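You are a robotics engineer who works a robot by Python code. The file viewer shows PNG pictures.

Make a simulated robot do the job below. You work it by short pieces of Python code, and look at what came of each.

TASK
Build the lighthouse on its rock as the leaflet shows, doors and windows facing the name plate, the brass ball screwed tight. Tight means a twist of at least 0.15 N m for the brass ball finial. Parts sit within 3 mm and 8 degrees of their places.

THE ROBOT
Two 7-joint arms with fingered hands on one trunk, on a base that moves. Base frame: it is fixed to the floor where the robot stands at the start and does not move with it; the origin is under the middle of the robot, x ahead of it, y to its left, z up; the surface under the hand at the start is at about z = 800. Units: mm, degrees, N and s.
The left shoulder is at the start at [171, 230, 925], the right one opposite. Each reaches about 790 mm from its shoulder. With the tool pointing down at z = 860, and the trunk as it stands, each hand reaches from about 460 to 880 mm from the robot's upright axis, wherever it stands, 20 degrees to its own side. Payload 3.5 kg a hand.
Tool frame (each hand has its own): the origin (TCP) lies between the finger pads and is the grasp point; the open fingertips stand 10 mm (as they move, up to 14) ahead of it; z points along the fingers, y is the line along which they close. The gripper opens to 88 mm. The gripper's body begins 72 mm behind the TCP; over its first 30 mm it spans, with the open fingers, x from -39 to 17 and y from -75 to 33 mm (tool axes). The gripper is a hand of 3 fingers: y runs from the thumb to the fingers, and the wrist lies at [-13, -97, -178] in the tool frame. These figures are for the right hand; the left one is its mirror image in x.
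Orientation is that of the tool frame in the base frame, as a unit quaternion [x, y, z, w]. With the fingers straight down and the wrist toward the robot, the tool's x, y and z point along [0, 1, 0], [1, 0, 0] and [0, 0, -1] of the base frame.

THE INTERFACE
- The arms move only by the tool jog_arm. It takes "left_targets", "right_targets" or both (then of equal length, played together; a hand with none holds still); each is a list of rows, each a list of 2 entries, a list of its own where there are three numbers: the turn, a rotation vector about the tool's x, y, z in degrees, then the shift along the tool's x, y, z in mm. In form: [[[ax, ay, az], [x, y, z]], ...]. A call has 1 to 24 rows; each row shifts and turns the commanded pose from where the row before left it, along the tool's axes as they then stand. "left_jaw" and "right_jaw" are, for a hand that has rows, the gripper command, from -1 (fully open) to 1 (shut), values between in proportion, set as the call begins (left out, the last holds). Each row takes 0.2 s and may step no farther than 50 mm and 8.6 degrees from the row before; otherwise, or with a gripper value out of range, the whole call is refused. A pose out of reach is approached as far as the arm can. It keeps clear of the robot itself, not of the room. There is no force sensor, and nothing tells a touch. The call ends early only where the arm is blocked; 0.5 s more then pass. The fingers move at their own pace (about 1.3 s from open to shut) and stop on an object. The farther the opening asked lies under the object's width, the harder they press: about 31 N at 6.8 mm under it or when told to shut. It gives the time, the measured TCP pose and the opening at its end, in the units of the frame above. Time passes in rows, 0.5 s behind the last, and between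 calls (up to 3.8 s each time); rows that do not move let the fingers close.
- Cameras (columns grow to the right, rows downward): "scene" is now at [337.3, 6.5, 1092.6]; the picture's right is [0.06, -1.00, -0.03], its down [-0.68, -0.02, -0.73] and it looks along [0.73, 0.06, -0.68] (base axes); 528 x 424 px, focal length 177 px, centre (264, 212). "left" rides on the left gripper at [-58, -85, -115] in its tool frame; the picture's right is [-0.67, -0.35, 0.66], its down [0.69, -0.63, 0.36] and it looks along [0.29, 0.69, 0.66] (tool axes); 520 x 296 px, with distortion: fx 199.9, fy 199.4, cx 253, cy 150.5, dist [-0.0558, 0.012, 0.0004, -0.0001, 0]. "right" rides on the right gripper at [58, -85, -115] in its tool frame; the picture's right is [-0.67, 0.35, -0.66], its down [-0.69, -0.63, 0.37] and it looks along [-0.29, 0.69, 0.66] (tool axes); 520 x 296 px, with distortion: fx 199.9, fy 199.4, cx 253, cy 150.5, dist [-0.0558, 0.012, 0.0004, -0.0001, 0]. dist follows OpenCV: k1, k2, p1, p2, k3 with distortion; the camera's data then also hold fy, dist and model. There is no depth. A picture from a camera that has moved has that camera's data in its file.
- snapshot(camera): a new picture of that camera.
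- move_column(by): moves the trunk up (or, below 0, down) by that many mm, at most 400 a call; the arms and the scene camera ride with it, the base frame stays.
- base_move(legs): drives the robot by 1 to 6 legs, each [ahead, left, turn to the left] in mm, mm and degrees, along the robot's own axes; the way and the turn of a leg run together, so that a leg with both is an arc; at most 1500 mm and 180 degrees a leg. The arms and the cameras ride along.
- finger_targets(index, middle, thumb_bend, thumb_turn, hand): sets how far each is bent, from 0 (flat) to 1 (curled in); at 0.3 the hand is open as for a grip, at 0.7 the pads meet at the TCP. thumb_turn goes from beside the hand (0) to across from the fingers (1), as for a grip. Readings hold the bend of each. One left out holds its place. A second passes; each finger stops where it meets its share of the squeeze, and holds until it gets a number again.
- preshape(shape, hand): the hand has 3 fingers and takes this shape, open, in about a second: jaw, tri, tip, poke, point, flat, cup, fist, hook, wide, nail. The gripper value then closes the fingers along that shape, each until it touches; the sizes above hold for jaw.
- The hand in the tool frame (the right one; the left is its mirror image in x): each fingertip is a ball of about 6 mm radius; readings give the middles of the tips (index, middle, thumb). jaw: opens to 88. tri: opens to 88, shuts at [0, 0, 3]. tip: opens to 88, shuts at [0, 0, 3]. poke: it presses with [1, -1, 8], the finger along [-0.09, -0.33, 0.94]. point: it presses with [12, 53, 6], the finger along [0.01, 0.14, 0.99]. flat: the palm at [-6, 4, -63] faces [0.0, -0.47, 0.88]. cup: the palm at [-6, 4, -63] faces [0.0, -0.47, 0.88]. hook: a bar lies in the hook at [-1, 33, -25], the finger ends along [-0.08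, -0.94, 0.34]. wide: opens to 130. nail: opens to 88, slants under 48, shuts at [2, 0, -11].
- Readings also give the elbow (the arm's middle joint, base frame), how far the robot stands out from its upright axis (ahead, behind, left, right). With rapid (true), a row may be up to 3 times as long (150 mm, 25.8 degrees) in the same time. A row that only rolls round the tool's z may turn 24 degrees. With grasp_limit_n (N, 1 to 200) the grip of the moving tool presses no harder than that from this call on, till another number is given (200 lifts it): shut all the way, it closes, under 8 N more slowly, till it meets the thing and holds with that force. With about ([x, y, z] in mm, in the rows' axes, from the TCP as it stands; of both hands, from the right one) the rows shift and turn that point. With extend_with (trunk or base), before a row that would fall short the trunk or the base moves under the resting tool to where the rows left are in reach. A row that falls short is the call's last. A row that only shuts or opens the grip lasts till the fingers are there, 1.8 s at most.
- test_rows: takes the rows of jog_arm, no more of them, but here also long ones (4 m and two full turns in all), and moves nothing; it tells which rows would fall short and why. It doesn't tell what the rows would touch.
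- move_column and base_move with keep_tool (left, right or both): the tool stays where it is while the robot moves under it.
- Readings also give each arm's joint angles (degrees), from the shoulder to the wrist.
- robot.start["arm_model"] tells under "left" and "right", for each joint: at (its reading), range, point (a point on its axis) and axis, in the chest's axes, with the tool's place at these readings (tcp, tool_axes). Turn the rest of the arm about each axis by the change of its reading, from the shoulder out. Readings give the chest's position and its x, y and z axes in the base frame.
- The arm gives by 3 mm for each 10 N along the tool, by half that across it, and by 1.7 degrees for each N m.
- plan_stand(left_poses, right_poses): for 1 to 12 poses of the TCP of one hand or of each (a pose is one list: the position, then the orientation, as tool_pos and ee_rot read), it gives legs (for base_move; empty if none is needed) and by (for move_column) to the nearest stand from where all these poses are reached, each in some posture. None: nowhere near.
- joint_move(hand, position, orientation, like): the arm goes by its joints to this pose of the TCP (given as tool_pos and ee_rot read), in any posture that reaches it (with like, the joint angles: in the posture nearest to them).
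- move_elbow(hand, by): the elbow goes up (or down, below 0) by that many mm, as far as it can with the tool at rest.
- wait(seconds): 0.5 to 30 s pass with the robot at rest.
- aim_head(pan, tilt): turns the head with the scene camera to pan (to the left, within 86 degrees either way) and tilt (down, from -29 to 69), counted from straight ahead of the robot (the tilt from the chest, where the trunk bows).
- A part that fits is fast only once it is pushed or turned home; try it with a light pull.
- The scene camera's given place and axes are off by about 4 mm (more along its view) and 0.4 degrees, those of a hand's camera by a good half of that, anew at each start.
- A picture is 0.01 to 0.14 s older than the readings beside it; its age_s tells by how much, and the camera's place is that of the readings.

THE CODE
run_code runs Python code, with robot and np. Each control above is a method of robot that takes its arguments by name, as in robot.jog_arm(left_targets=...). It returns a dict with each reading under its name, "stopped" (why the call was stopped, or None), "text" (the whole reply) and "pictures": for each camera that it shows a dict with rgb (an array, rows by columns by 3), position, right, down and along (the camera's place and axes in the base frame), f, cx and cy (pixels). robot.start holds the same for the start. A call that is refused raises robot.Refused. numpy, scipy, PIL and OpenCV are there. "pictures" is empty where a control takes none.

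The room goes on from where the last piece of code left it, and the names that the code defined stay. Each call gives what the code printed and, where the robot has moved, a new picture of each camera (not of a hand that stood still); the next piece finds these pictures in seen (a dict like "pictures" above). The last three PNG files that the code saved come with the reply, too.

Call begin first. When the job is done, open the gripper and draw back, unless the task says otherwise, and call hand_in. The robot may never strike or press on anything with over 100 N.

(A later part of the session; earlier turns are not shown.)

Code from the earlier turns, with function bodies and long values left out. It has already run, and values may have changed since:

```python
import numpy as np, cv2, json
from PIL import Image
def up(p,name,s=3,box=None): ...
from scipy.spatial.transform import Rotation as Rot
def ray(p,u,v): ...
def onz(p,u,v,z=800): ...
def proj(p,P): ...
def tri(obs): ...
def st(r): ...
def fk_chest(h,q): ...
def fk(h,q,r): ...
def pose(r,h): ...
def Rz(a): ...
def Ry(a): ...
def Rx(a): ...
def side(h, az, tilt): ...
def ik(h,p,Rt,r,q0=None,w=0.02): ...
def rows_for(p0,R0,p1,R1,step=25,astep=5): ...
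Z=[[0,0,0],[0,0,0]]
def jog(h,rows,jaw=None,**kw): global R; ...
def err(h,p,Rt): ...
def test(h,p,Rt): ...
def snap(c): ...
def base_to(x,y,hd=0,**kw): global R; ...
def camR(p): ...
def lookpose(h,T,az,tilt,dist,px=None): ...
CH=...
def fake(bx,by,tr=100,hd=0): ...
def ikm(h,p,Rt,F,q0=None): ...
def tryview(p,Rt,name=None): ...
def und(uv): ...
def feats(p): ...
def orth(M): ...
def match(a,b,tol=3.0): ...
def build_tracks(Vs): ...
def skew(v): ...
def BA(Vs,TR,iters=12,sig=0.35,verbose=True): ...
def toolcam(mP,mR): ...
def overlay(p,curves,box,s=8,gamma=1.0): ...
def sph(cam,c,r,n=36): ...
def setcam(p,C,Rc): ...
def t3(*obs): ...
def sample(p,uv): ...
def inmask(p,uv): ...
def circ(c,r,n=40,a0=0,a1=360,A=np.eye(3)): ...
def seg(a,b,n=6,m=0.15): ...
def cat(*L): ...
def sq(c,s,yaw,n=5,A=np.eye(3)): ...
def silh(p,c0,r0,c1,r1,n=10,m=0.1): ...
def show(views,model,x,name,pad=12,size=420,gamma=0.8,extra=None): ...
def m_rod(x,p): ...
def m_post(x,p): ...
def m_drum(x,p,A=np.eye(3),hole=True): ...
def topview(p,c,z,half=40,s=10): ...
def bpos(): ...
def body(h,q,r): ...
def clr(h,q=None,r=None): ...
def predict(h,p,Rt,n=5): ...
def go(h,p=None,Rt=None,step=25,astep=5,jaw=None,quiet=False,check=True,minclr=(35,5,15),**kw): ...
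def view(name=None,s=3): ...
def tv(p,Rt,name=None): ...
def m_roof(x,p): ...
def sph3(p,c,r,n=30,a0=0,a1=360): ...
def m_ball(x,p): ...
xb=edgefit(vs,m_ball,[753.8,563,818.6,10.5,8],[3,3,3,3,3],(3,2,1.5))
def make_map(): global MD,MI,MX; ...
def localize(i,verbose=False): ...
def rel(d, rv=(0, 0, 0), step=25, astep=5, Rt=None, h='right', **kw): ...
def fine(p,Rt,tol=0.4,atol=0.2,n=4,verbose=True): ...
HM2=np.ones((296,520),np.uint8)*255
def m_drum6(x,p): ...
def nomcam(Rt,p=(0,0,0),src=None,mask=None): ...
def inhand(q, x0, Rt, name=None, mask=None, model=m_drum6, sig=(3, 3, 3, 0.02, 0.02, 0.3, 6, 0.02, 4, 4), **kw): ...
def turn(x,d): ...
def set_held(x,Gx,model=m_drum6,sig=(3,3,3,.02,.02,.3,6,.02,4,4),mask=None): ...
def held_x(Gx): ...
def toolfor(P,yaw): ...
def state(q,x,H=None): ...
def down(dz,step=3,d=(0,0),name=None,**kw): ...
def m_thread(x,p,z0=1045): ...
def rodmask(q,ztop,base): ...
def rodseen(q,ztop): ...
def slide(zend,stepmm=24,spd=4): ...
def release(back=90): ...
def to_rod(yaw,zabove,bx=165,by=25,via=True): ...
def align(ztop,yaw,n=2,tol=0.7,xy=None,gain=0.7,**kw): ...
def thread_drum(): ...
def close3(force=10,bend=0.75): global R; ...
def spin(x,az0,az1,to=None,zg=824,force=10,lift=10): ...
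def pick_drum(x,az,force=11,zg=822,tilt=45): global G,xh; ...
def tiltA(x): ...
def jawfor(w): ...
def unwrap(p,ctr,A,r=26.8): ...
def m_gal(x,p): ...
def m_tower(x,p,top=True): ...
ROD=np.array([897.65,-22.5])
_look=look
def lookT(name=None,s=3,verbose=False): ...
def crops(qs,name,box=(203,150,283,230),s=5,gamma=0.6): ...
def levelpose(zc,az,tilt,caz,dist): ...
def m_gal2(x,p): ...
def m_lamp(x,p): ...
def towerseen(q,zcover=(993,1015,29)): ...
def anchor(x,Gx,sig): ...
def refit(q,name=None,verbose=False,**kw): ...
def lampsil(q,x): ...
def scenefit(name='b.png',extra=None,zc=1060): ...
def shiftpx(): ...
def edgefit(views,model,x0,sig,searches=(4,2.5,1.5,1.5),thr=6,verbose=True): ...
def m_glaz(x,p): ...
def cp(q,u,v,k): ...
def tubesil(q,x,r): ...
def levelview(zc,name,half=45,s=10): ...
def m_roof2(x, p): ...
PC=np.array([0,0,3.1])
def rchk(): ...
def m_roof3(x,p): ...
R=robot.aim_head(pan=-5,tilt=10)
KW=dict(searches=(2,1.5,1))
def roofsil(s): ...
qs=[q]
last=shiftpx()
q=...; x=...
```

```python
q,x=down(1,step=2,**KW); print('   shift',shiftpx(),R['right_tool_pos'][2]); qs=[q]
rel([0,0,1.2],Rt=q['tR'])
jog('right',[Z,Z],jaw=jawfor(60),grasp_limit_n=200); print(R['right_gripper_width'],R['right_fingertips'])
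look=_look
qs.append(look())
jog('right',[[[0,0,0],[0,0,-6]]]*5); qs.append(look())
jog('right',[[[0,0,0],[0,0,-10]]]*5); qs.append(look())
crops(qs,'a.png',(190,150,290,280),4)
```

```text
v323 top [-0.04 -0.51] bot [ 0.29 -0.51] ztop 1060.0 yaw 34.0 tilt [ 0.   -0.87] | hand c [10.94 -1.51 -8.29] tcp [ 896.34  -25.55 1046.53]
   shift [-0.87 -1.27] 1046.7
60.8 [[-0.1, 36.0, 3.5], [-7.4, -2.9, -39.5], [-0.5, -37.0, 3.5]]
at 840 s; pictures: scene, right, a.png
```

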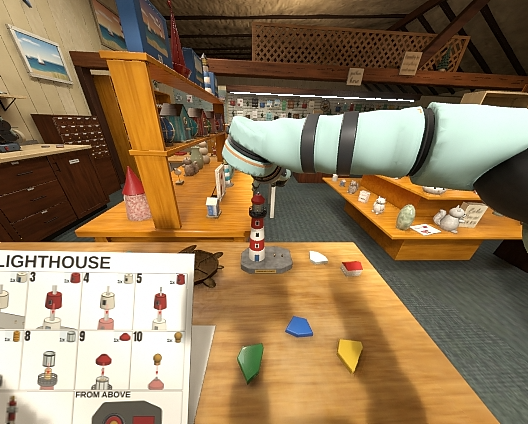

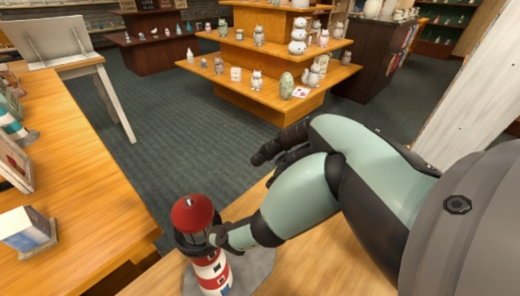

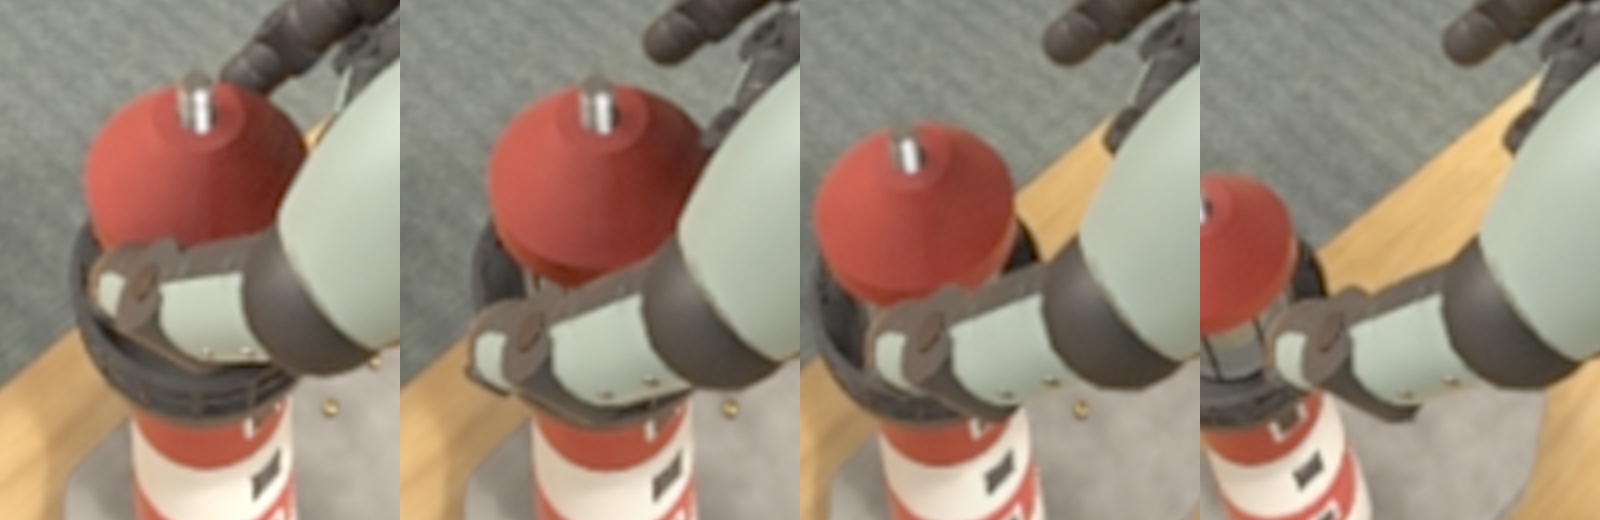

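```python
qb=levelview(1030,'a.png')
```

```text
right at [796.9 -22.  917. ] err [ 0.05  2.25 -0.54] [0.3, -0.1, -0.3] w 60.8 clr [ 71.  90. 176.] J [126, 50, -100, 93, -120, 66, -129]
at 845 s; pictures: scene, right, a.png
```

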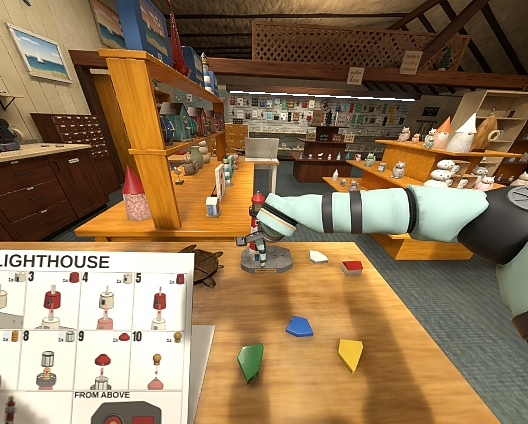

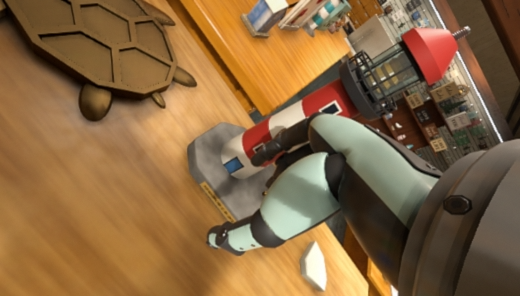

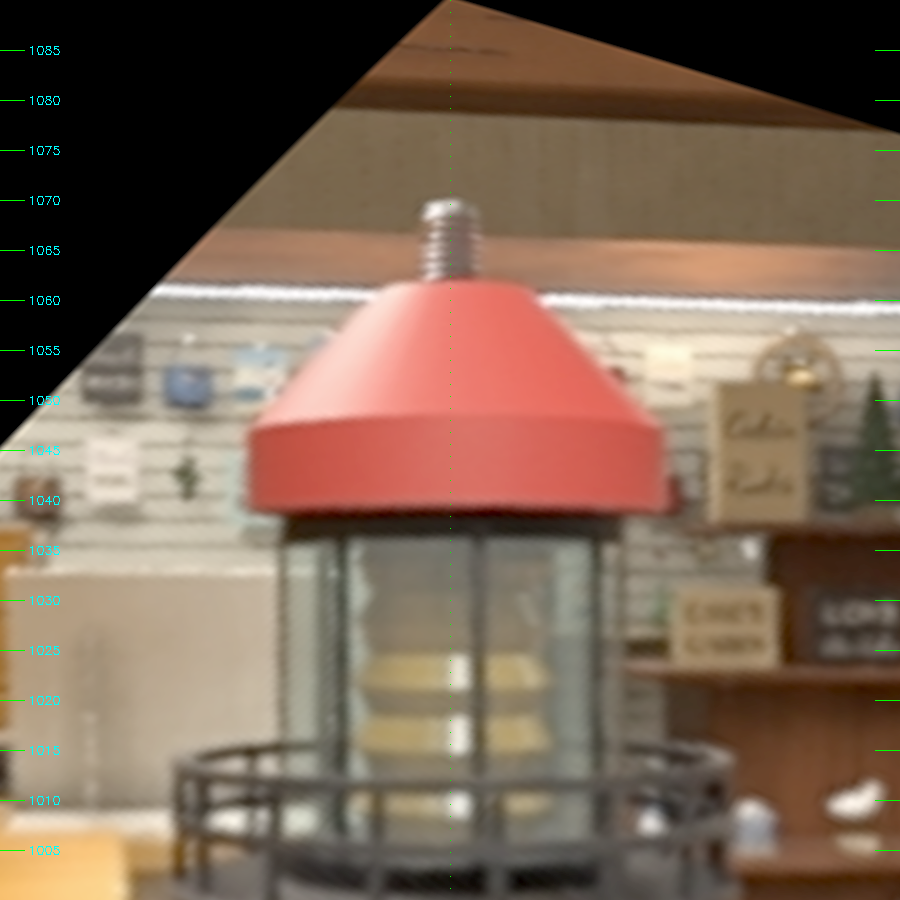

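```python
go('right',[760,-80,1000],side('right',60,75),quiet=True)
go('right',bpos()+[540,-200,1180],side('right',15,50))
print(CH.keys(),{k:CH[k][0] for k in CH})
def stroke(F,tilt,z=1082,azs=np.arange(-40,161,10)):
    out=''; q0=None
    for az in azs:
        Rt=side('right',az,tilt); q,e,m=ikm('right',np.r_[ROD,z]-Rt@PC,Rt,F)
        c=clr('right',q,F)
        out+= '.' if e>0.3 else ('L' if c[0]<35 else str(min(9,int(m/3))))
    return out
for bx,by in((163,25),(163,100),(163,175),(163,-50),(163,-125)):
    for tilt in(45,60,75,90):
        print(bx,by,tilt,stroke(fake(bx,by),tilt))
```

```text
right at [ 703.1 -175.5 1180.8] err [1.4 1.  0.8] [-0.1, 0.1, 0.1] w 60.8 clr [264. 319. 192.] J [160, 71, -103, 109, -138, 124, -76]
dict_keys([0, 100]) {0: array([113.4,   0. , 914.9]), 100: array([  60.4,    0. , 1036.5])}
163 25 45 ....87777899980......
163 25 60 ......88899996.......
163 25 75 .........99973.......
163 25 90 .....................
163 100 45 ...87777789995.......
163 100 60 ....8888899993.......
163 100 75 .......9999962.......
163 100 90 ..........5420.......
163 175 45 ..777777799981.......
163 175 60 ...88888899960.......
163 175 75 ......8999974........
163 175 90 .........6641........
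163 -50 45 ......887889992......
163 -50 60 ........899996.......
163 -50 75 .....................
163 -50 90 .....................
163 -125 45 .......5888999.......
163 -125 60 ...........4.........
163 -125 75 .....................
163 -125 90 .....................
at 850 s; pictures: scene, right
```

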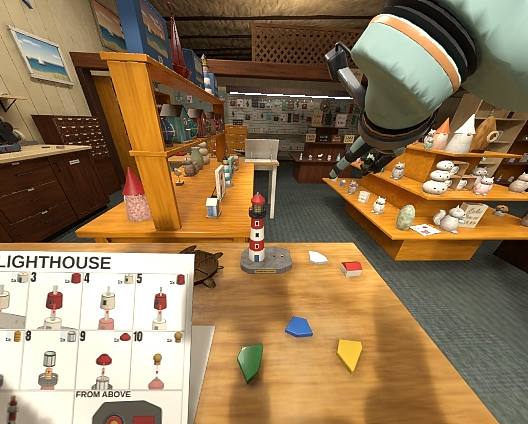

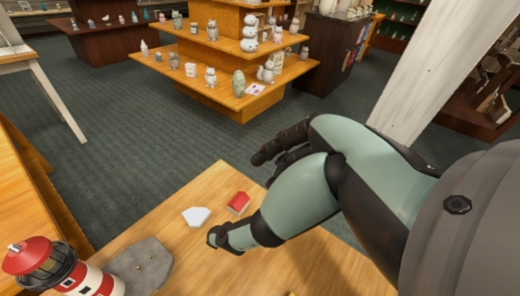

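```python
for bx,by in((165,980),(140,980),(110,980),(165,1040),(130,1040)):
    F=fake(bx,by); out=[]
    for az in(-45,-35,-25,-15):
        q,e,m=ikm('right',np.r_[xb[:2],820],side('right',az,45),F)
        out.append('az%d e%.1f m%d clr%s'%(az,e,m,clr('right',q,F).astype(int).tolist()))
    print(bx,by,' | '.join(out))
base_to(110,25)
base_to(110,985)
R=robot.aim_head(pan=-25,tilt=25)
```

```text
165 980 az-45 e0.0 m20 clr[67, 639, 42] | az-35 e0.0 m15 clr[64, 635, 42] | az-25 e0.0 m10 clr[60, 629, 42] | az-15 e0.0 m3 clr[53, 621, 42]
140 980 az-45 e0.0 m21 clr[77, 639, 42] | az-35 e0.0 m17 clr[73, 635, 42] | az-25 e0.0 m12 clr[67, 629, 42] | az-15 e0.0 m6 clr[59, 621, 42]
110 980 az-45 e0.0 m22 clr[88, 639, 42] | az-35 e0.0 m19 clr[82, 635, 42] | az-25 e0.0 m15 clr[76, 629, 42] | az-15 e0.0 m10 clr[66, 621, 42]
165 1040 az-45 e0.0 m18 clr[89, 639, 42] | az-35 e0.0 m13 clr[84, 635, 42] | az-25 e0.0 m7 clr[78, 629, 42] | az-15 e0.0 m0 clr[68, 621, 42]
130 1040 az-45 e0.0 m20 clr[101, 639, 42] | az-35 e0.0 m16 clr[94, 635, 42] | az-25 e0.0 m11 clr[86, 629, 42] | az-15 e0.0 m5 clr[75, 621, 42]
base [107.8, 24.6, 0.0] stopped None dt 1.5
base [119.3, 983.9, -0.6] stopped None dt 5.1
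at 858 s; pictures: scene, right, left
```

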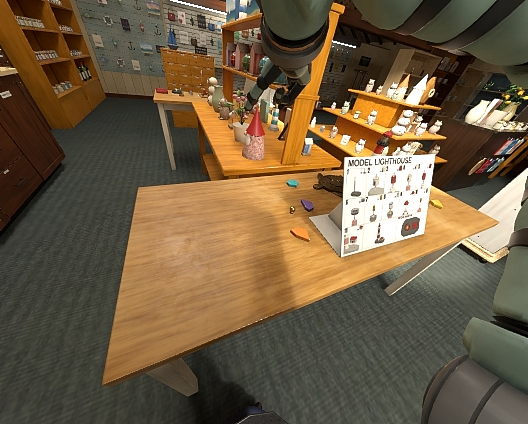

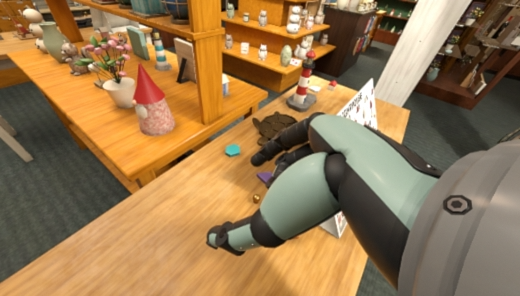

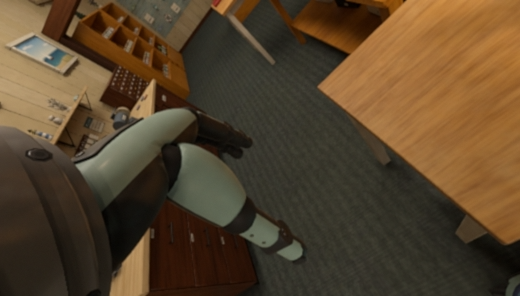

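```python
BX=xb[:2].copy()
G=side('right',-40,45)
go('right',[700,740,1100],side('right',-15,48))
go('right',[720,660,950],G)
qs=[]
for p,az,tl in(([730,620,850],-40,45),([735,660,850],-45,30),([745,590,835],-40,40),([750,570,850],-35,50)):
    go('right',p,side('right',az,tl)); qs.append(look(verbose=True))
BS=qs
xb2=edgefit(qs,m_ball,xb,[3,3,3,1,1],searches=(2.5,1.5,1))
show(qs,m_ball,xb2,'a.png',size=560,pad=6,gamma=0.6)
```

```text
right at [ 699.2  740.  1101.4] err [-0.8  0.   1.4] [0.0, 0.2, 0.2] w 60.8 clr [232. 775. 191.] J [152, 59, -113, 101, -145, 136, -57]
right at [720.3 660.5 950.6] err [0.3 0.5 0.6] [0.0, -0.1, -0.2] w 60.8 clr [159. 730. 176.] J [133, 54, -121, 93, -144, 133, -31]
right at [729.6 619.8 846.8] err [-0.4 -0.2 -3.2] [-0.0, 0.1, -0.2] w 60.8 clr [116. 697.  72.] J [118, 55, -119, 90, -148, 122, -20]
loc n 22 near 4 d [0.15 0.02 0.24] [ 0.06 -0.11 -0.03] sd [0.32 0.37 0.33]
right at [735.8 661.4 851.2] err [0.8 1.4 1.2] [-0.4, 0.0, 0.0] w 60.8 clr [148. 740.  51.] J [120, 41, -126, 85, -150, 130, -8]
loc n 41 near 7 d [-0.17 -0.05  0.2 ] [ 0.   -0.1  -0.01] sd [0.32 0.4  0.34]
right at [745.5 588.9 832.9] err [ 0.5 -1.1 -2.1] [0.5, -0.1, 0.1] w 61.0 clr [100. 670.  51.] J [116, 55, -123, 87, -148, 116, -14]
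loc n 29 near 3 d [-0.3  -0.12  0.48] [ 0.08 -0.08 -0.01] sd [0.29 0.37 0.36]
right at [749.1 569.4 850.4] err [-0.9 -0.6  0.4] [-0.2, -0.0, 0.1] w 61.0 clr [ 86. 640.  80.] J [119, 61, -122, 87, -143, 110, -27]
loc n 28 near 5 d [ 0.03 -0.01  0.05] [ 0.02 -0.06 -0.07] sd [0.28 0.31 0.33]
fit [753.92 562.3  818.56  11.14   7.61] n [40, 40, 40, 24] medabs [0.26, 0.14, 0.16, 0.11]
at 867 s; pictures: scene, right, a.png
```

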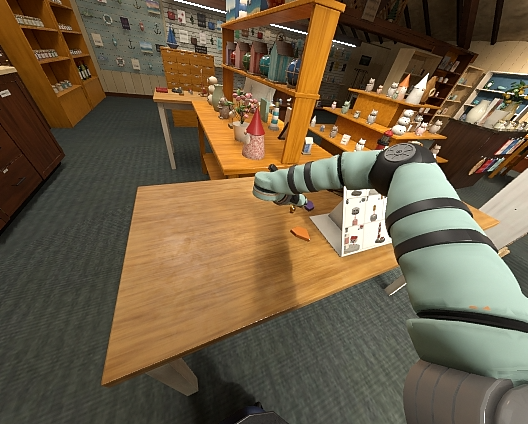

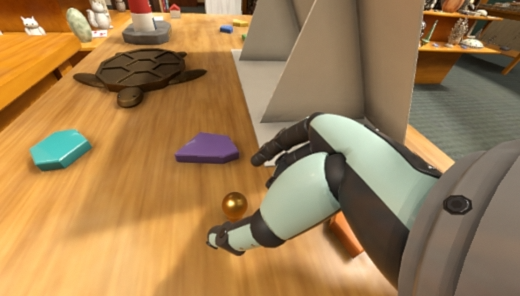

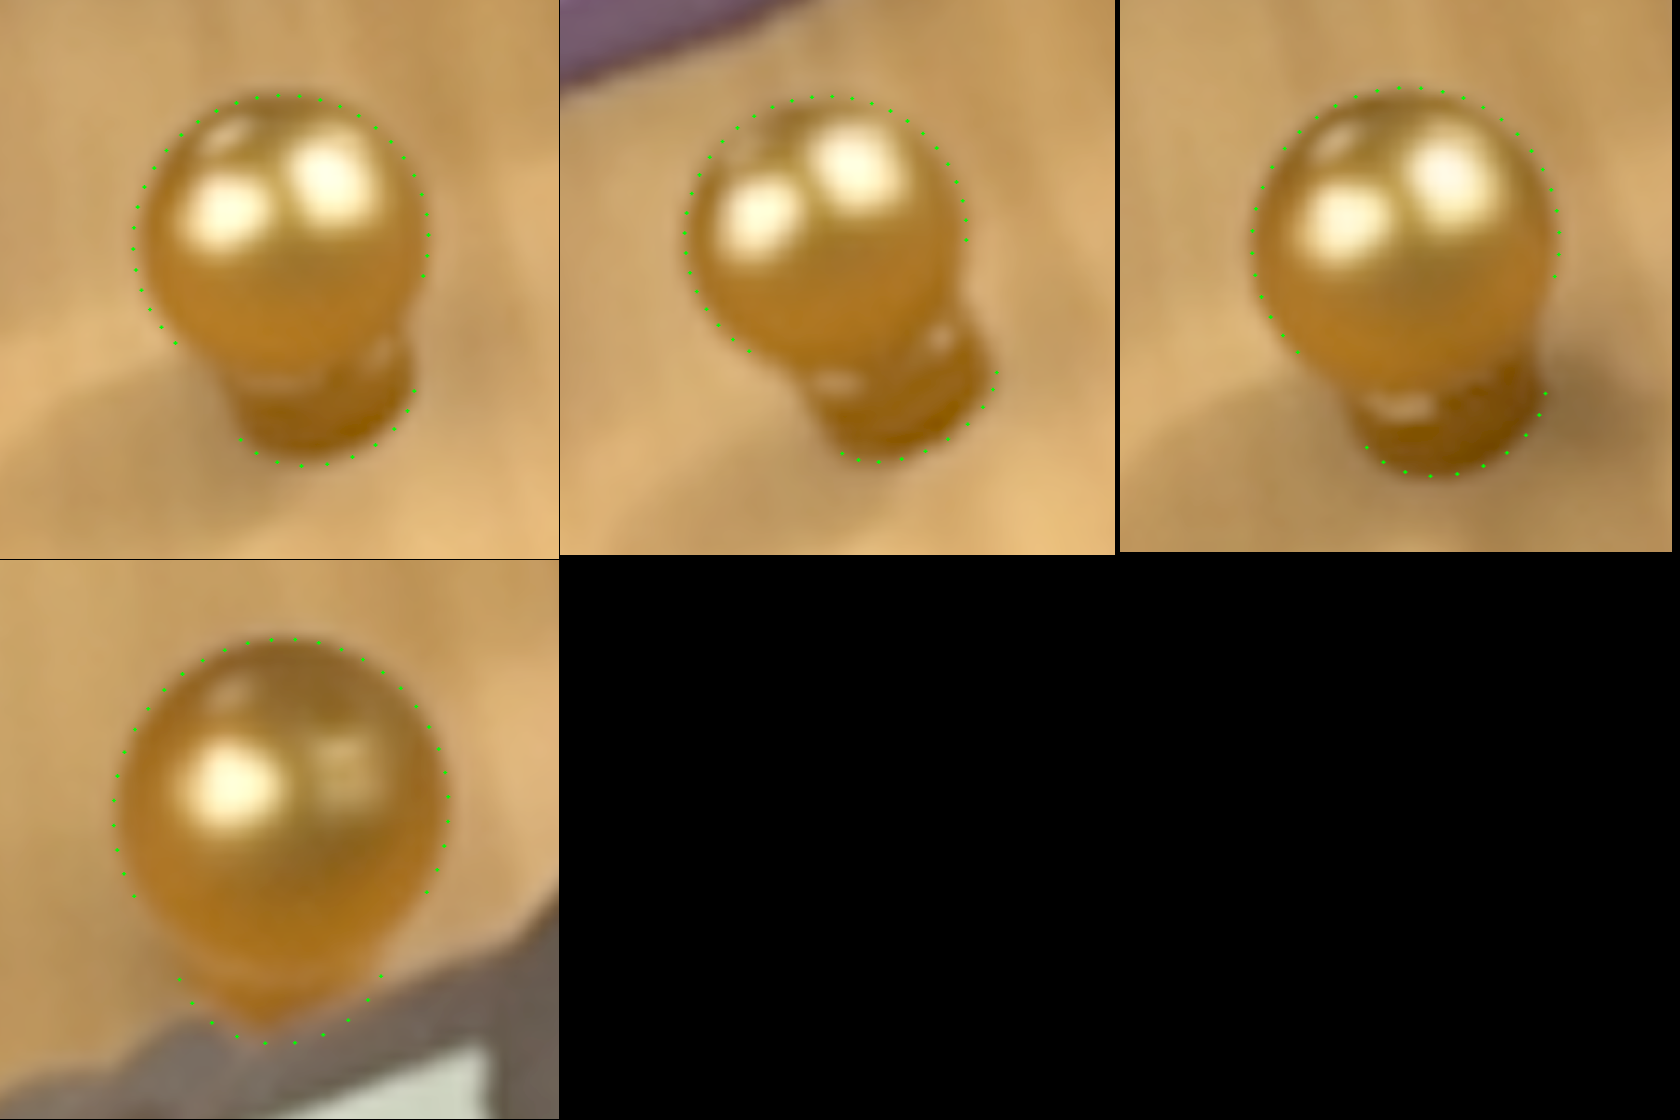

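```python
BX=xb2[:3].copy()
G=side('right',-40,45)
go('right',BX-G@PC+[0,0,30],G)
for w in(20,30):
    jog('right',[Z],jaw=jawfor(w)); jog('right',[Z])
    print(w,R['right_gripper_width'],R['right_fingertips'],R['right_bend'])
qn=look('a.png')
```

```text
right at [752.  564.7 852.1] err [-0.24  0.99  1.35] [0.0, -0.1, -0.1] w 61.0 clr [ 88. 640.  76.] J [118, 58, -123, 84, -145, 113, -23]
20 19.5 [[0.1, 15.0, 3.3], [-7.4, -2.9, -39.5], [0.6, -17.0, 2.4]] [0.61, 0.93, 0.62, 1.0]
30 28.7 [[0.3, 20.0, 2.9], [-7.4, -2.9, -39.5], [-0.1, -22.2, 3.4]] [0.57, 0.93, 0.57, 1.0]
at 871 s; pictures: scene, right, a.png
```

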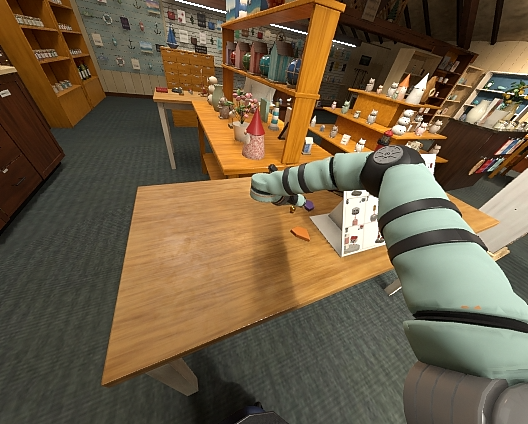

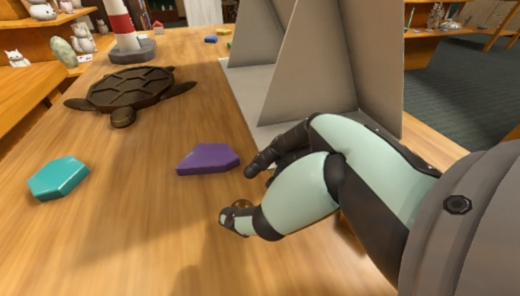

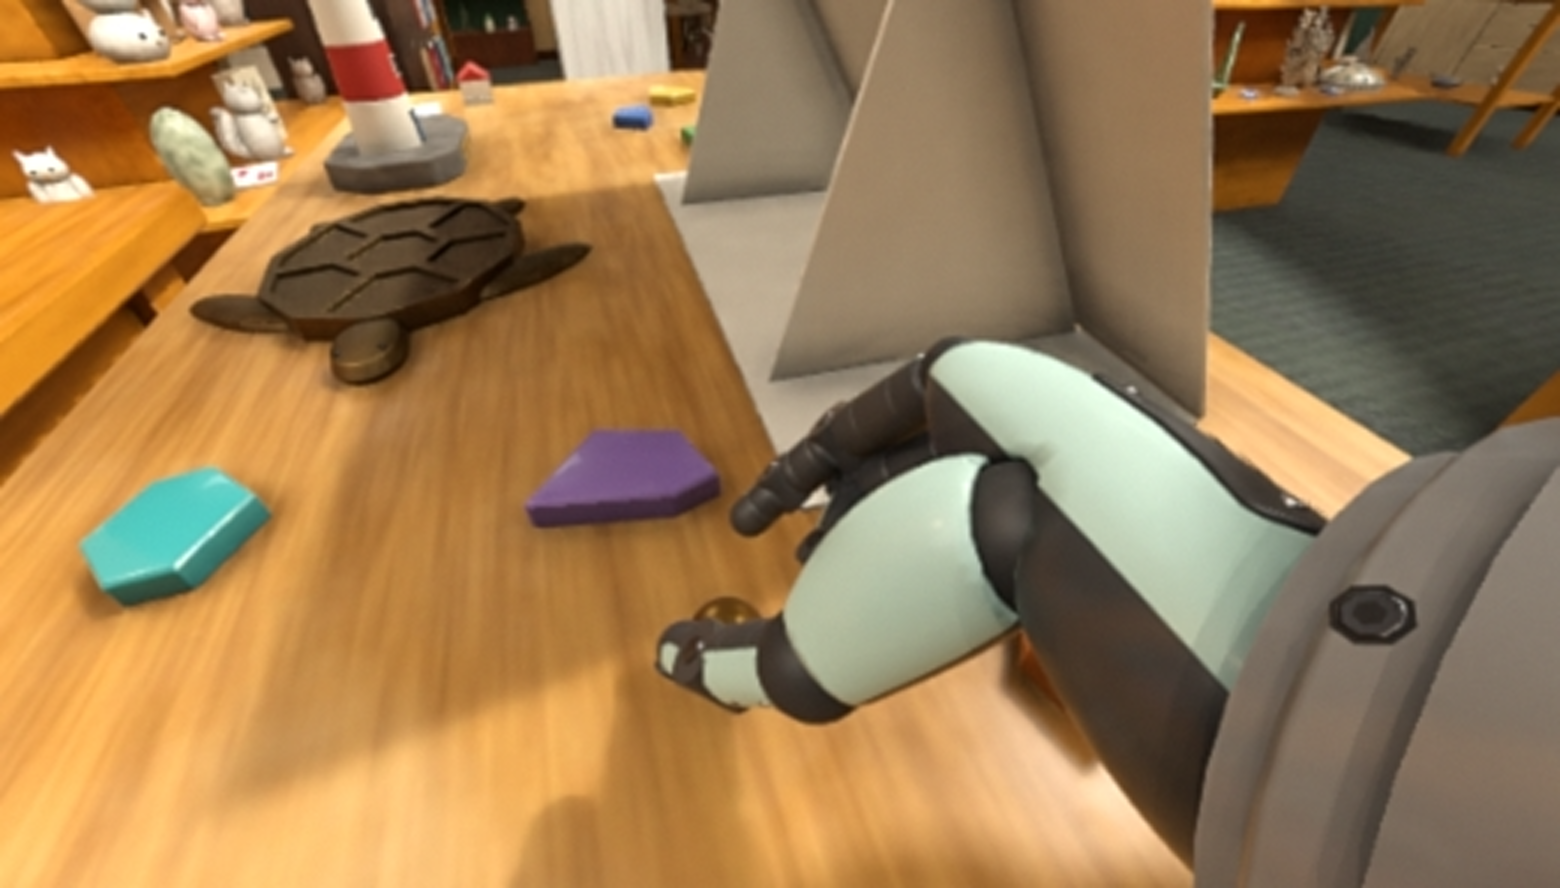

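```python
poly9=np.array([[217,216],[222,207],[232,204],[251,204],[259,203],[264,188],[268,178],[258,178],[248,180],[241,173],[247,160],[275,135],[312,109],[345,118],[400,148],[440,168],[520,133],[520,296],[398,296],[342,212],[302,232],[288,240],[276,243],[262,241],[245,240],[234,235],[218,225]])
HM9=np.full_like(HM2,HM2.max()); cv2.fillPoly(HM9,[poly9],0)
def m_sph(x,p): return sph3(p,x[:3],x[3],36,-180,180)
def bchk(B0,sig=(2,2,.2,.1),mask=None,verbose=True):
    q=look(); q['mask']=HM9 if mask is None else mask
    x=edgefit([q],m_sph,np.r_[B0,11.14],sig,searches=(2,1.5,1),verbose=False)
    pc=q['tp']+q['tR']@PC
    if verbose: print('pinch',pc,'ball',x,'d',x[:3]-pc,'in tool',q['tR'].T@(x[:3]-pc))
    return q,x,pc
rel([0,0,-20],step=5,Rt=qn['tR']); q1,x,pc=bchk(BX)
rel(np.r_[0.8*(x[:2]-pc[:2]),-7],step=3,Rt=q1['tR']); q2,x,pc=bchk(BX)
rel(0.8*(x[:3]-pc),step=2,Rt=q2['tR']); q3,x,pc=bchk(BX)
show([q1,q2,q3],m_sph,x,'a.png',size=520,pad=22,gamma=0.6)
```

```text
pinch [754.86 564.03 829.99] ball [754.25 562.41 818.54  11.08] d [ -0.61  -1.62 -11.45] in tool [-7.71  1.61  8.5 ]
pinch [753.71 563.26 823.82] ball [754.31 562.12 818.54  11.08] d [ 0.6  -1.14 -5.28] in tool [-2.9   0.48  4.57]
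pinch [753.57 561.79 819.49] ball [754.   562.15 818.59  11.26] d [ 0.43  0.35 -0.9 ] in tool [-0.57 -0.55  0.71]
at 874 s; pictures: scene, right, a.png
```

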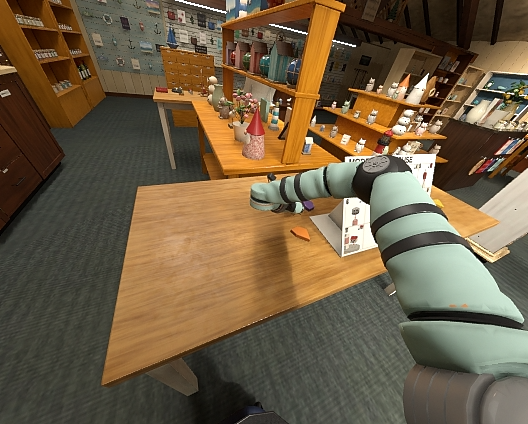

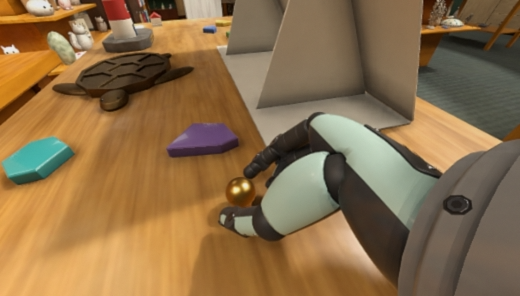

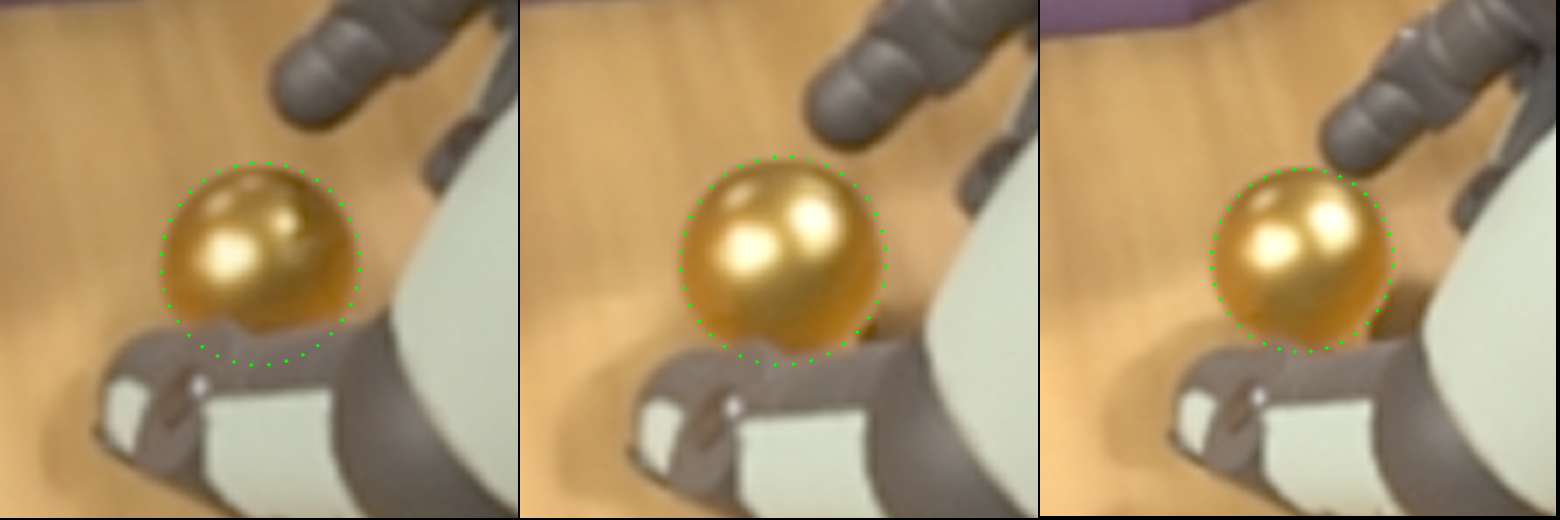

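```python
jog('right',[[[0,0,0],[-0.5,-0.3,1.1]]]); q4,x,pc=bchk(BX)
d=q4['tR'].T@(x[:3]-pc)
assert np.linalg.norm(d)<1.6
jog('right',[Z],jaw=1,grasp_limit_n=6); jog('right',[Z,Z])
print(R['right_gripper_width'],R['right_fingertips'],R['right_bend'])
q5=look()
crops([q4,q5],'a.png',(205,160,285,240),9)
```

```text
pinch [754.14 560.47 817.86] ball [754.1  562.15 818.58  11.22] d [-0.03  1.69  0.72] in tool [-0.28 -1.27 -1.29]
Traceback (most recent call last):
  File "code142", line 3, in <module>
    assert np.linalg.norm(d)<1.6
           ^^^^^^^^^^^^^^^^^^^^^
AssertionError
at 875 s; pictures: scene
```

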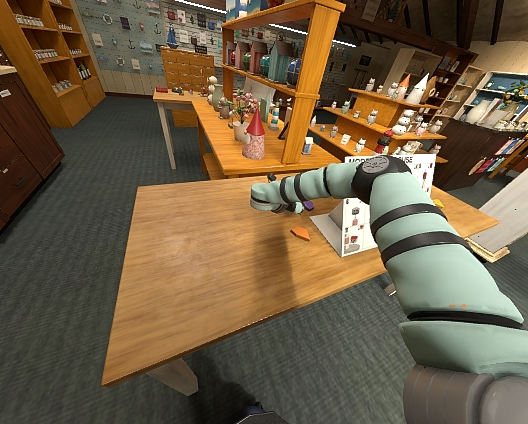

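```python
for k in range(4):
    e=d-[0,0,-0.5]
    if abs(e[1])<0.5 and np.linalg.norm(e)<1.0: break
    jog('right',[[[0,0,0],(0.7*e).tolist()]]); q4,x,pc=bchk(BX); d=q4['tR'].T@(x[:3]-pc)
assert np.linalg.norm(d)<1.6
R=robot.jog_arm(right_targets=[Z,Z,Z],right_jaw=1,grasp_limit_n=6)
print(R['right_gripper_width'],R['right_fingertips'],R['right_bend'],R['time'])
q5=look()
crops([q4,q5],'a.png',(205,160,285,240),9)
```

```text
pinch [754.14 560.71 818.15] ball [753.96 561.89 818.58  11.22] d [-0.18  1.18  0.44] in tool [-0.33 -0.79 -0.95]
pinch [753.83 562.93 818.39] ball [753.83 562.27 818.56  11.15] d [ 0.   -0.66  0.18] in tool [0.43 0.5  0.18]
19.0 [[-0.2, 15.4, 2.5], [-7.0, -2.7, -48.1], [0.2, -15.8, 1.9]] [0.6, 1.0, 0.62, 1.0] 877.4
at 877 s; pictures: scene, right, a.png
```

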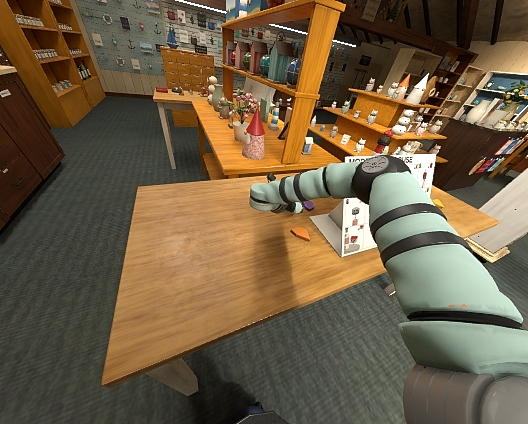

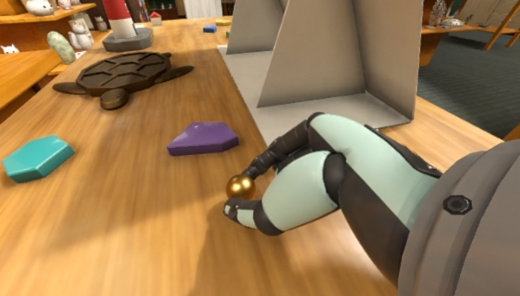

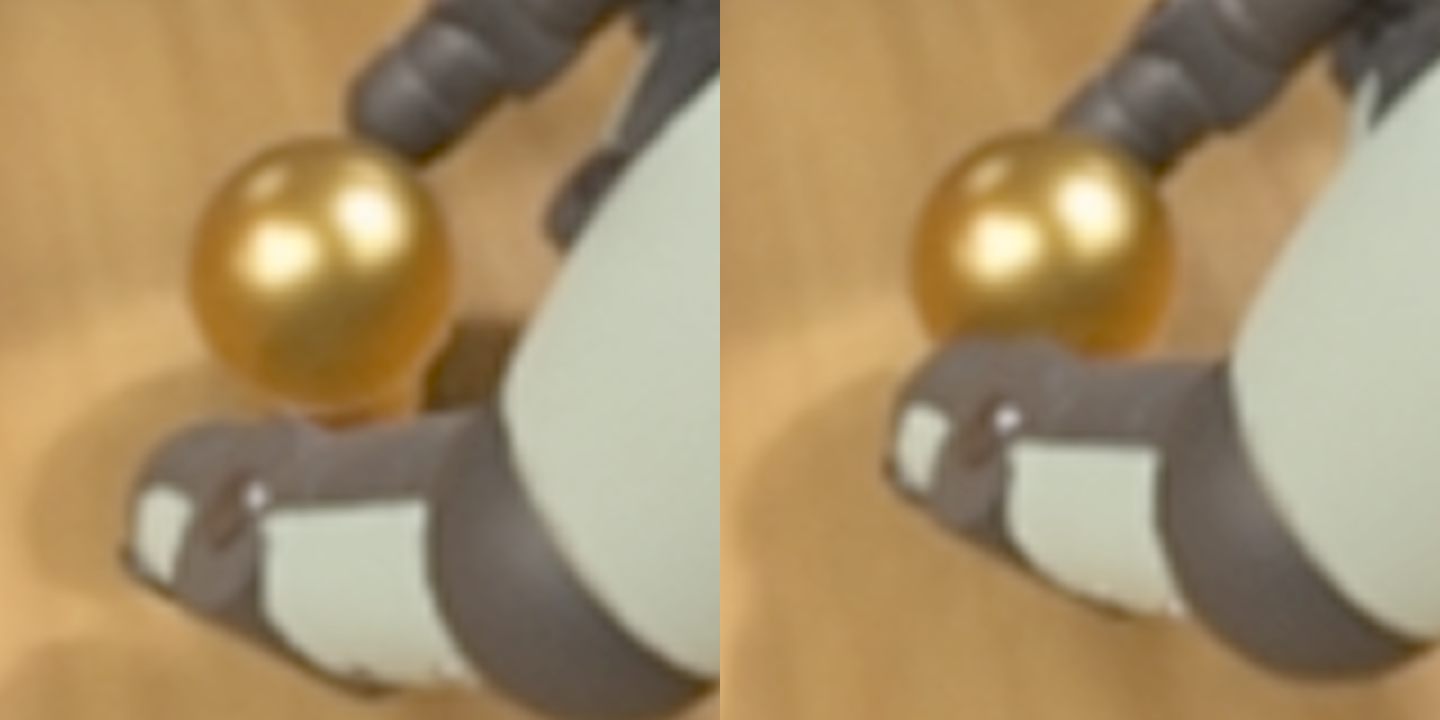

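```python
polyA=np.array([[221,210],[225,200],[229,196],[241,195],[248,198],[260,198],[265,185],[270,172],[260,173],[255,181],[240,173],[247,160],[275,135],[312,109],[345,118],[400,148],[440,168],[520,133],[520,296],[398,296],[342,210],[302,228],[288,236],[276,239],[262,237],[252,231],[234,226],[221,216]])
HMA=np.full_like(HM2,HM2.max()); cv2.fillPoly(HMA,[polyA],0)
Gb=q5['tR']
q5['mask']=HMA; x5=edgefit([q5],m_sph,np.r_[BX,11.2],(2,2,.1,.15),searches=(2,1.5,1)); cb0=Gb.T@(x5[:3]-q5['tp']); print('ball in tool',cb0)
rb=x5[3]
def ballin(q,c0=None,sig=None):
    c0=cb0 if c0 is None else c0
    cam=nomcam(Gb,src=q,mask=HMA); x=edgefit([cam],m_sph,np.r_[Gb@c0,rb],(2,2,.3,.1) if sig is None else sig,searches=(2,1.5,1),verbose=False); return Gb.T@x[:3]
qs=[q5]
for dz in(4,15):
    rel([0,0,dz],step=2.5,Rt=Gb); q=look(); qs.append(q); print(ballin(q),R['right_gripper_width'],R['right_fingertips'])
R=robot.wait(seconds=3); q=look(); qs.append(q); print(ballin(q))
crops(qs,'a.png',(205,160,285,240),5)
```

```text
fit [753.49 561.1  818.56  11.14] n [20] medabs [0.12]
ball in tool [0.62 1.5  3.68]
[0.61 1.48 3.66] 19.0 [[-0.2, 15.4, 2.5], [-7.0, -2.0, -48.8], [0.2, -15.8, 1.9]]
[0.56 1.51 3.57] 19.0 [[-0.2, 15.4, 2.5], [-7.0, -2.0, -48.8], [0.2, -15.8, 1.9]]
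[0.53 1.37 3.54]
at 883 s; pictures: scene, right, a.png
```

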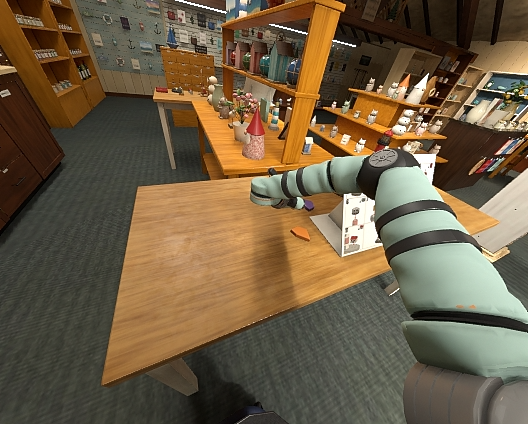

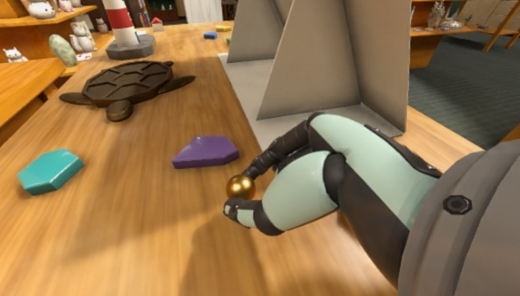

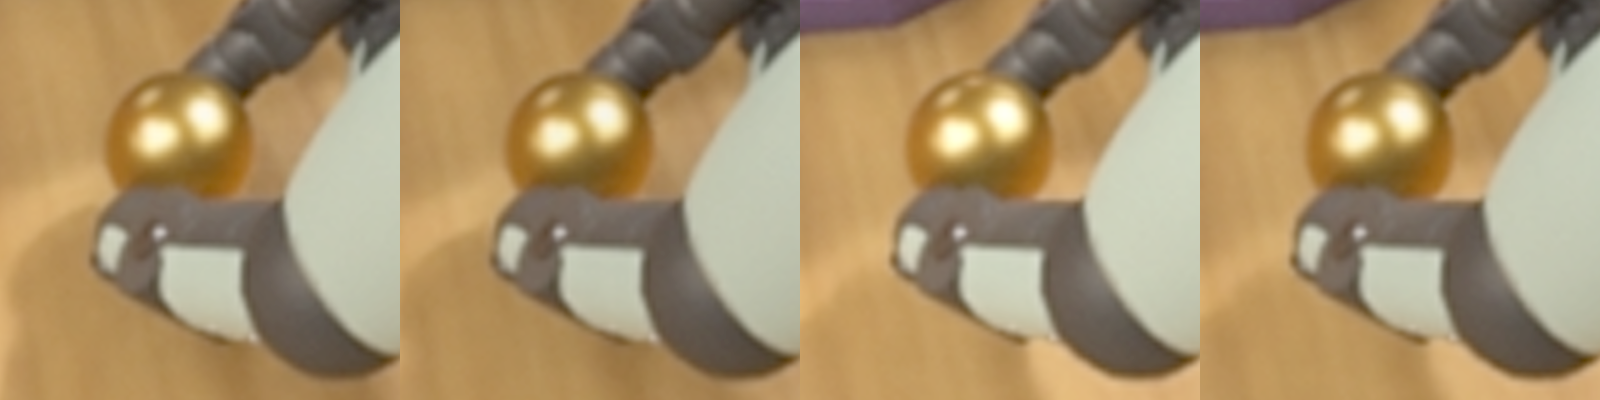

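```python
go('right',[745,600,900],G,step=12)
go('right',[700,740,1100],side('right',-15,45),step=20)
R=robot.aim_head(pan=0,tilt=-15)
s=snap('scene'); print(s['position'],s['along'])
C=np.array(s['position'])
for az in(20,50,80):
    for d in(150,180,210):
        p=C+[d,-30,10]; Rt=side('right',az,45); q_,e,m=ikm('right',p,Rt,R); print(az,d,round(e,1),round(m),q_.round())
```

```text
right at [745.9 601.  899.3] err [ 0.9  1.  -0.7] [-0.1, 0.1, -0.1] w 17.6 clr [123. 678. 122.] J [126, 56, -124, 87, -142, 119, -26]
right at [ 700.9  739.3 1099.1] err [ 0.9 -0.7 -0.9] [0.0, 0.3, 0.1] w 16.8 clr [232. 795. 190.] J [158, 57, -121, 102, -137, 127, -48]
[ 369.9  980.6 1294.4] [ 1.   -0.01 -0.04]
20 150 8.8 0 [ 170.   46.  -80.   91. -157.  164. -101.]
20 180 0.1 0 [ 170.   45.  -84.   86. -153.  158.  -99.]
20 210 0.0 0 [ 170.   44.  -89.   83. -144.  146.  -92.]
50 150 0.0 14 [ 156.   56.  -60.  100. -141.  139. -100.]
50 180 0.0 16 [ 154.   56.  -61.   97. -141.  135. -100.]
50 210 0.0 18 [ 152.   55.  -63.   94. -141.  130. -100.]
80 150 0.0 25 [ 145.   66.  -52.  102. -113.  107. -107.]
80 180 0.0 27 [ 143.   64.  -53.   98. -115.  105. -110.]
80 210 0.0 28 [ 142.   63.  -55.   94. -114.  102. -112.]
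at 889 s; pictures: scene, right
```

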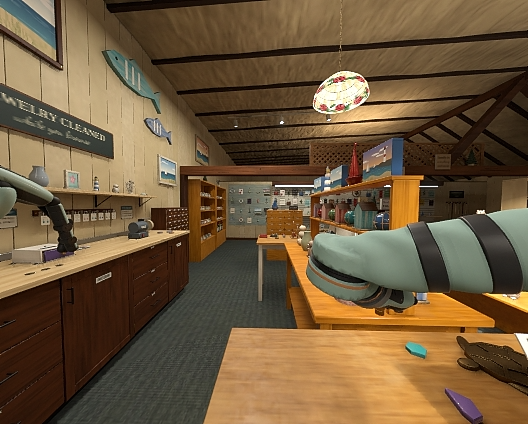

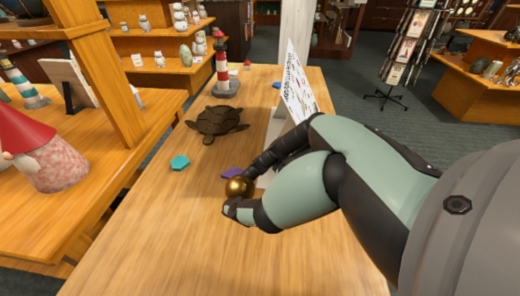

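```python
go('right',[680,860,1230],side('right',30,45),step=20,astep=4)
SS=[]
for az,d in((85,185),(40,195)):
    go('right',C+[d,-20,22],side('right',az,45),step=15,astep=4)
    ims=[snap('scene') for _ in range(3)]; s=dict(ims[0]); s['rgb']=np.mean([i['rgb'] for i in ims],0).astype(np.uint8)
    import io,contextlib
    with contextlib.redirect_stdout(io.StringIO()): q=view()
    s['tp'],s['tR']=q['tp'],q['tR']; SS.append(s); print(ballin(q))
ims=[]
for s in SS:
    uv=proj(s,s['tp']+s['tR']@cb0)[0]; ims.append(overlay(s,[],(round(uv[0])-30,round(uv[1])-25,round(uv[0])+30,round(uv[1])+35),12,0.6))
Image.fromarray(np.hstack(ims)).save('a.png')
```

```text
right at [ 679.5  857.5 1229.2] err [-0.5 -2.5 -0.8] [0.3, -0.4, -0.1] w 16.8 clr [300. 788. 192.] J [159, 64, -95, 100, -131, 110, -77]
right at [ 555.   960.9 1317.5] err [0.1 0.3 1.1] [0.1, -0.0, 0.3] w 18.5 clr [283. 770. 192.] J [151, 66, -65, 94, -100, 93, -112]
[0.75 1.34 3.77]
right at [ 563.9  961.9 1316.1] err [-1.   1.3 -0.3] [-0.2, -0.1, -0.4] w 18.4 clr [358. 865. 193.] J [168, 52, -81, 90, -131, 128, -91]
[0.73 1.37 3.71]
at 899 s; pictures: scene, right, a.png
```

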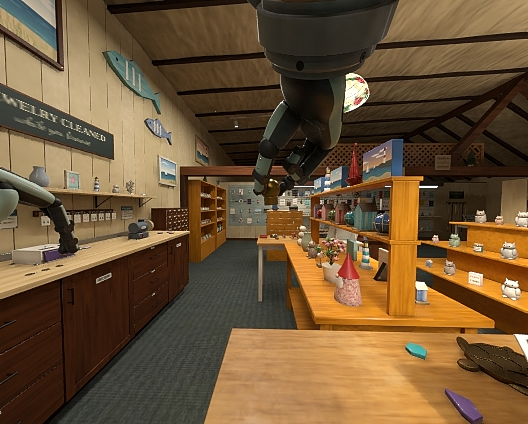

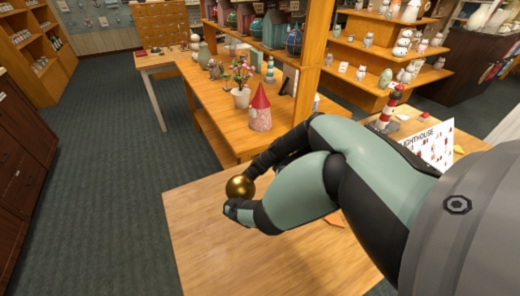

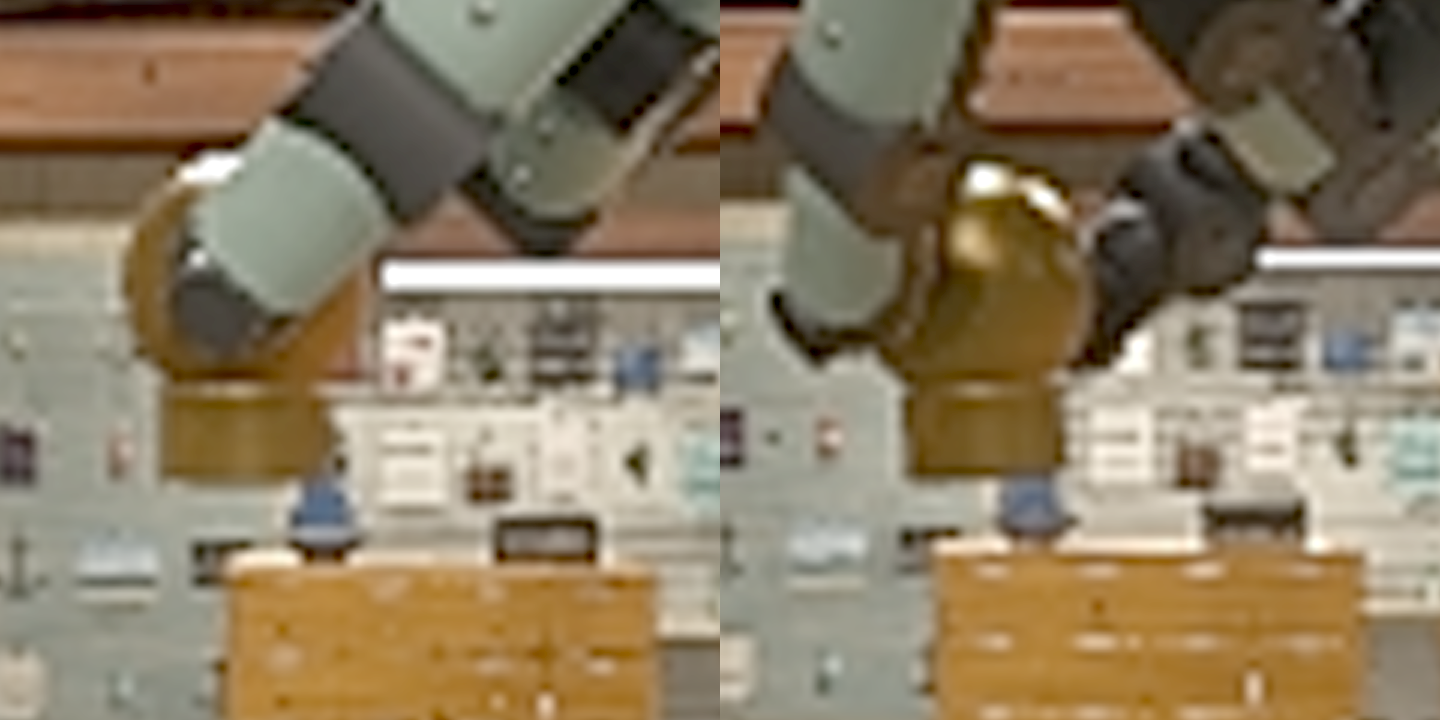

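```python
def sview():
    ims=[snap('scene') for _ in range(3)]; s=dict(ims[0]); s['rgb']=np.mean([i['rgb'] for i in ims],0).astype(np.uint8)
    with contextlib.redirect_stdout(io.StringIO()): q=view()
    s['tp'],s['tR']=q['tp'],q['tR']; return s
for az,p in((75,[175,0,-5]),(110,[190,-10,-5])):
    go('right',C+p,side('right',az,45),step=15,astep=4); SS.append(sview())
def m_fin(x,p):
    # x: tilt about forward, tilt about pinch axis, per-view offsets
    k=p['k']; n=p['tR']@Gb.T@Rz(-40)@Rot.from_rotvec([x[0],x[1],0],degrees=True).as_matrix()
    c=p['tp']+p['tR']@cb0+x[2+2*k]*np.array(p['right'])+x[3+2*k]*np.array(p['down']); ax=n[:,2]
    v=n.T@(p['position']-c); a=np.degrees(np.arctan2(v[1],v[0])); below=(p['position']-(c-18.5*ax))@ax<0
    a2=a+180 if p['below'] else a
    return cat(sph3(p,c,11.1,14,*p['arc']),silh(p,c-18.5*ax,7.55,c-11*ax,7.55,5,0.15),circ(c-18.5*ax,7.55,8,a2-50,a2+50,A=n))
for k,s in enumerate(SS): s['k']=k; s['arc']=(-125,125); s['below']=(s['position'][2]<s['tp'][2]-20)
xf=np.zeros(2+2*len(SS))
show(SS,m_fin,xf,'a.png',size=560,pad=8,gamma=0.6)
```

```text
right at [ 545.1  980.  1288.3] err [ 0.2 -0.6 -1.1] [-0.2, -0.0, 0.3] w 18.4 clr [269. 771. 189.] J [147, 61, -58, 101, -117, 105, -100]
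right at [ 560.7  968.9 1289.7] err [ 0.8 -1.7  0.3] [0.4, 0.3, -0.1] w 18.4 clr [204. 726. 184.] J [130, 61, -45, 90, -94, 92, -135]
at 903 s; pictures: scene, right, a.png
```

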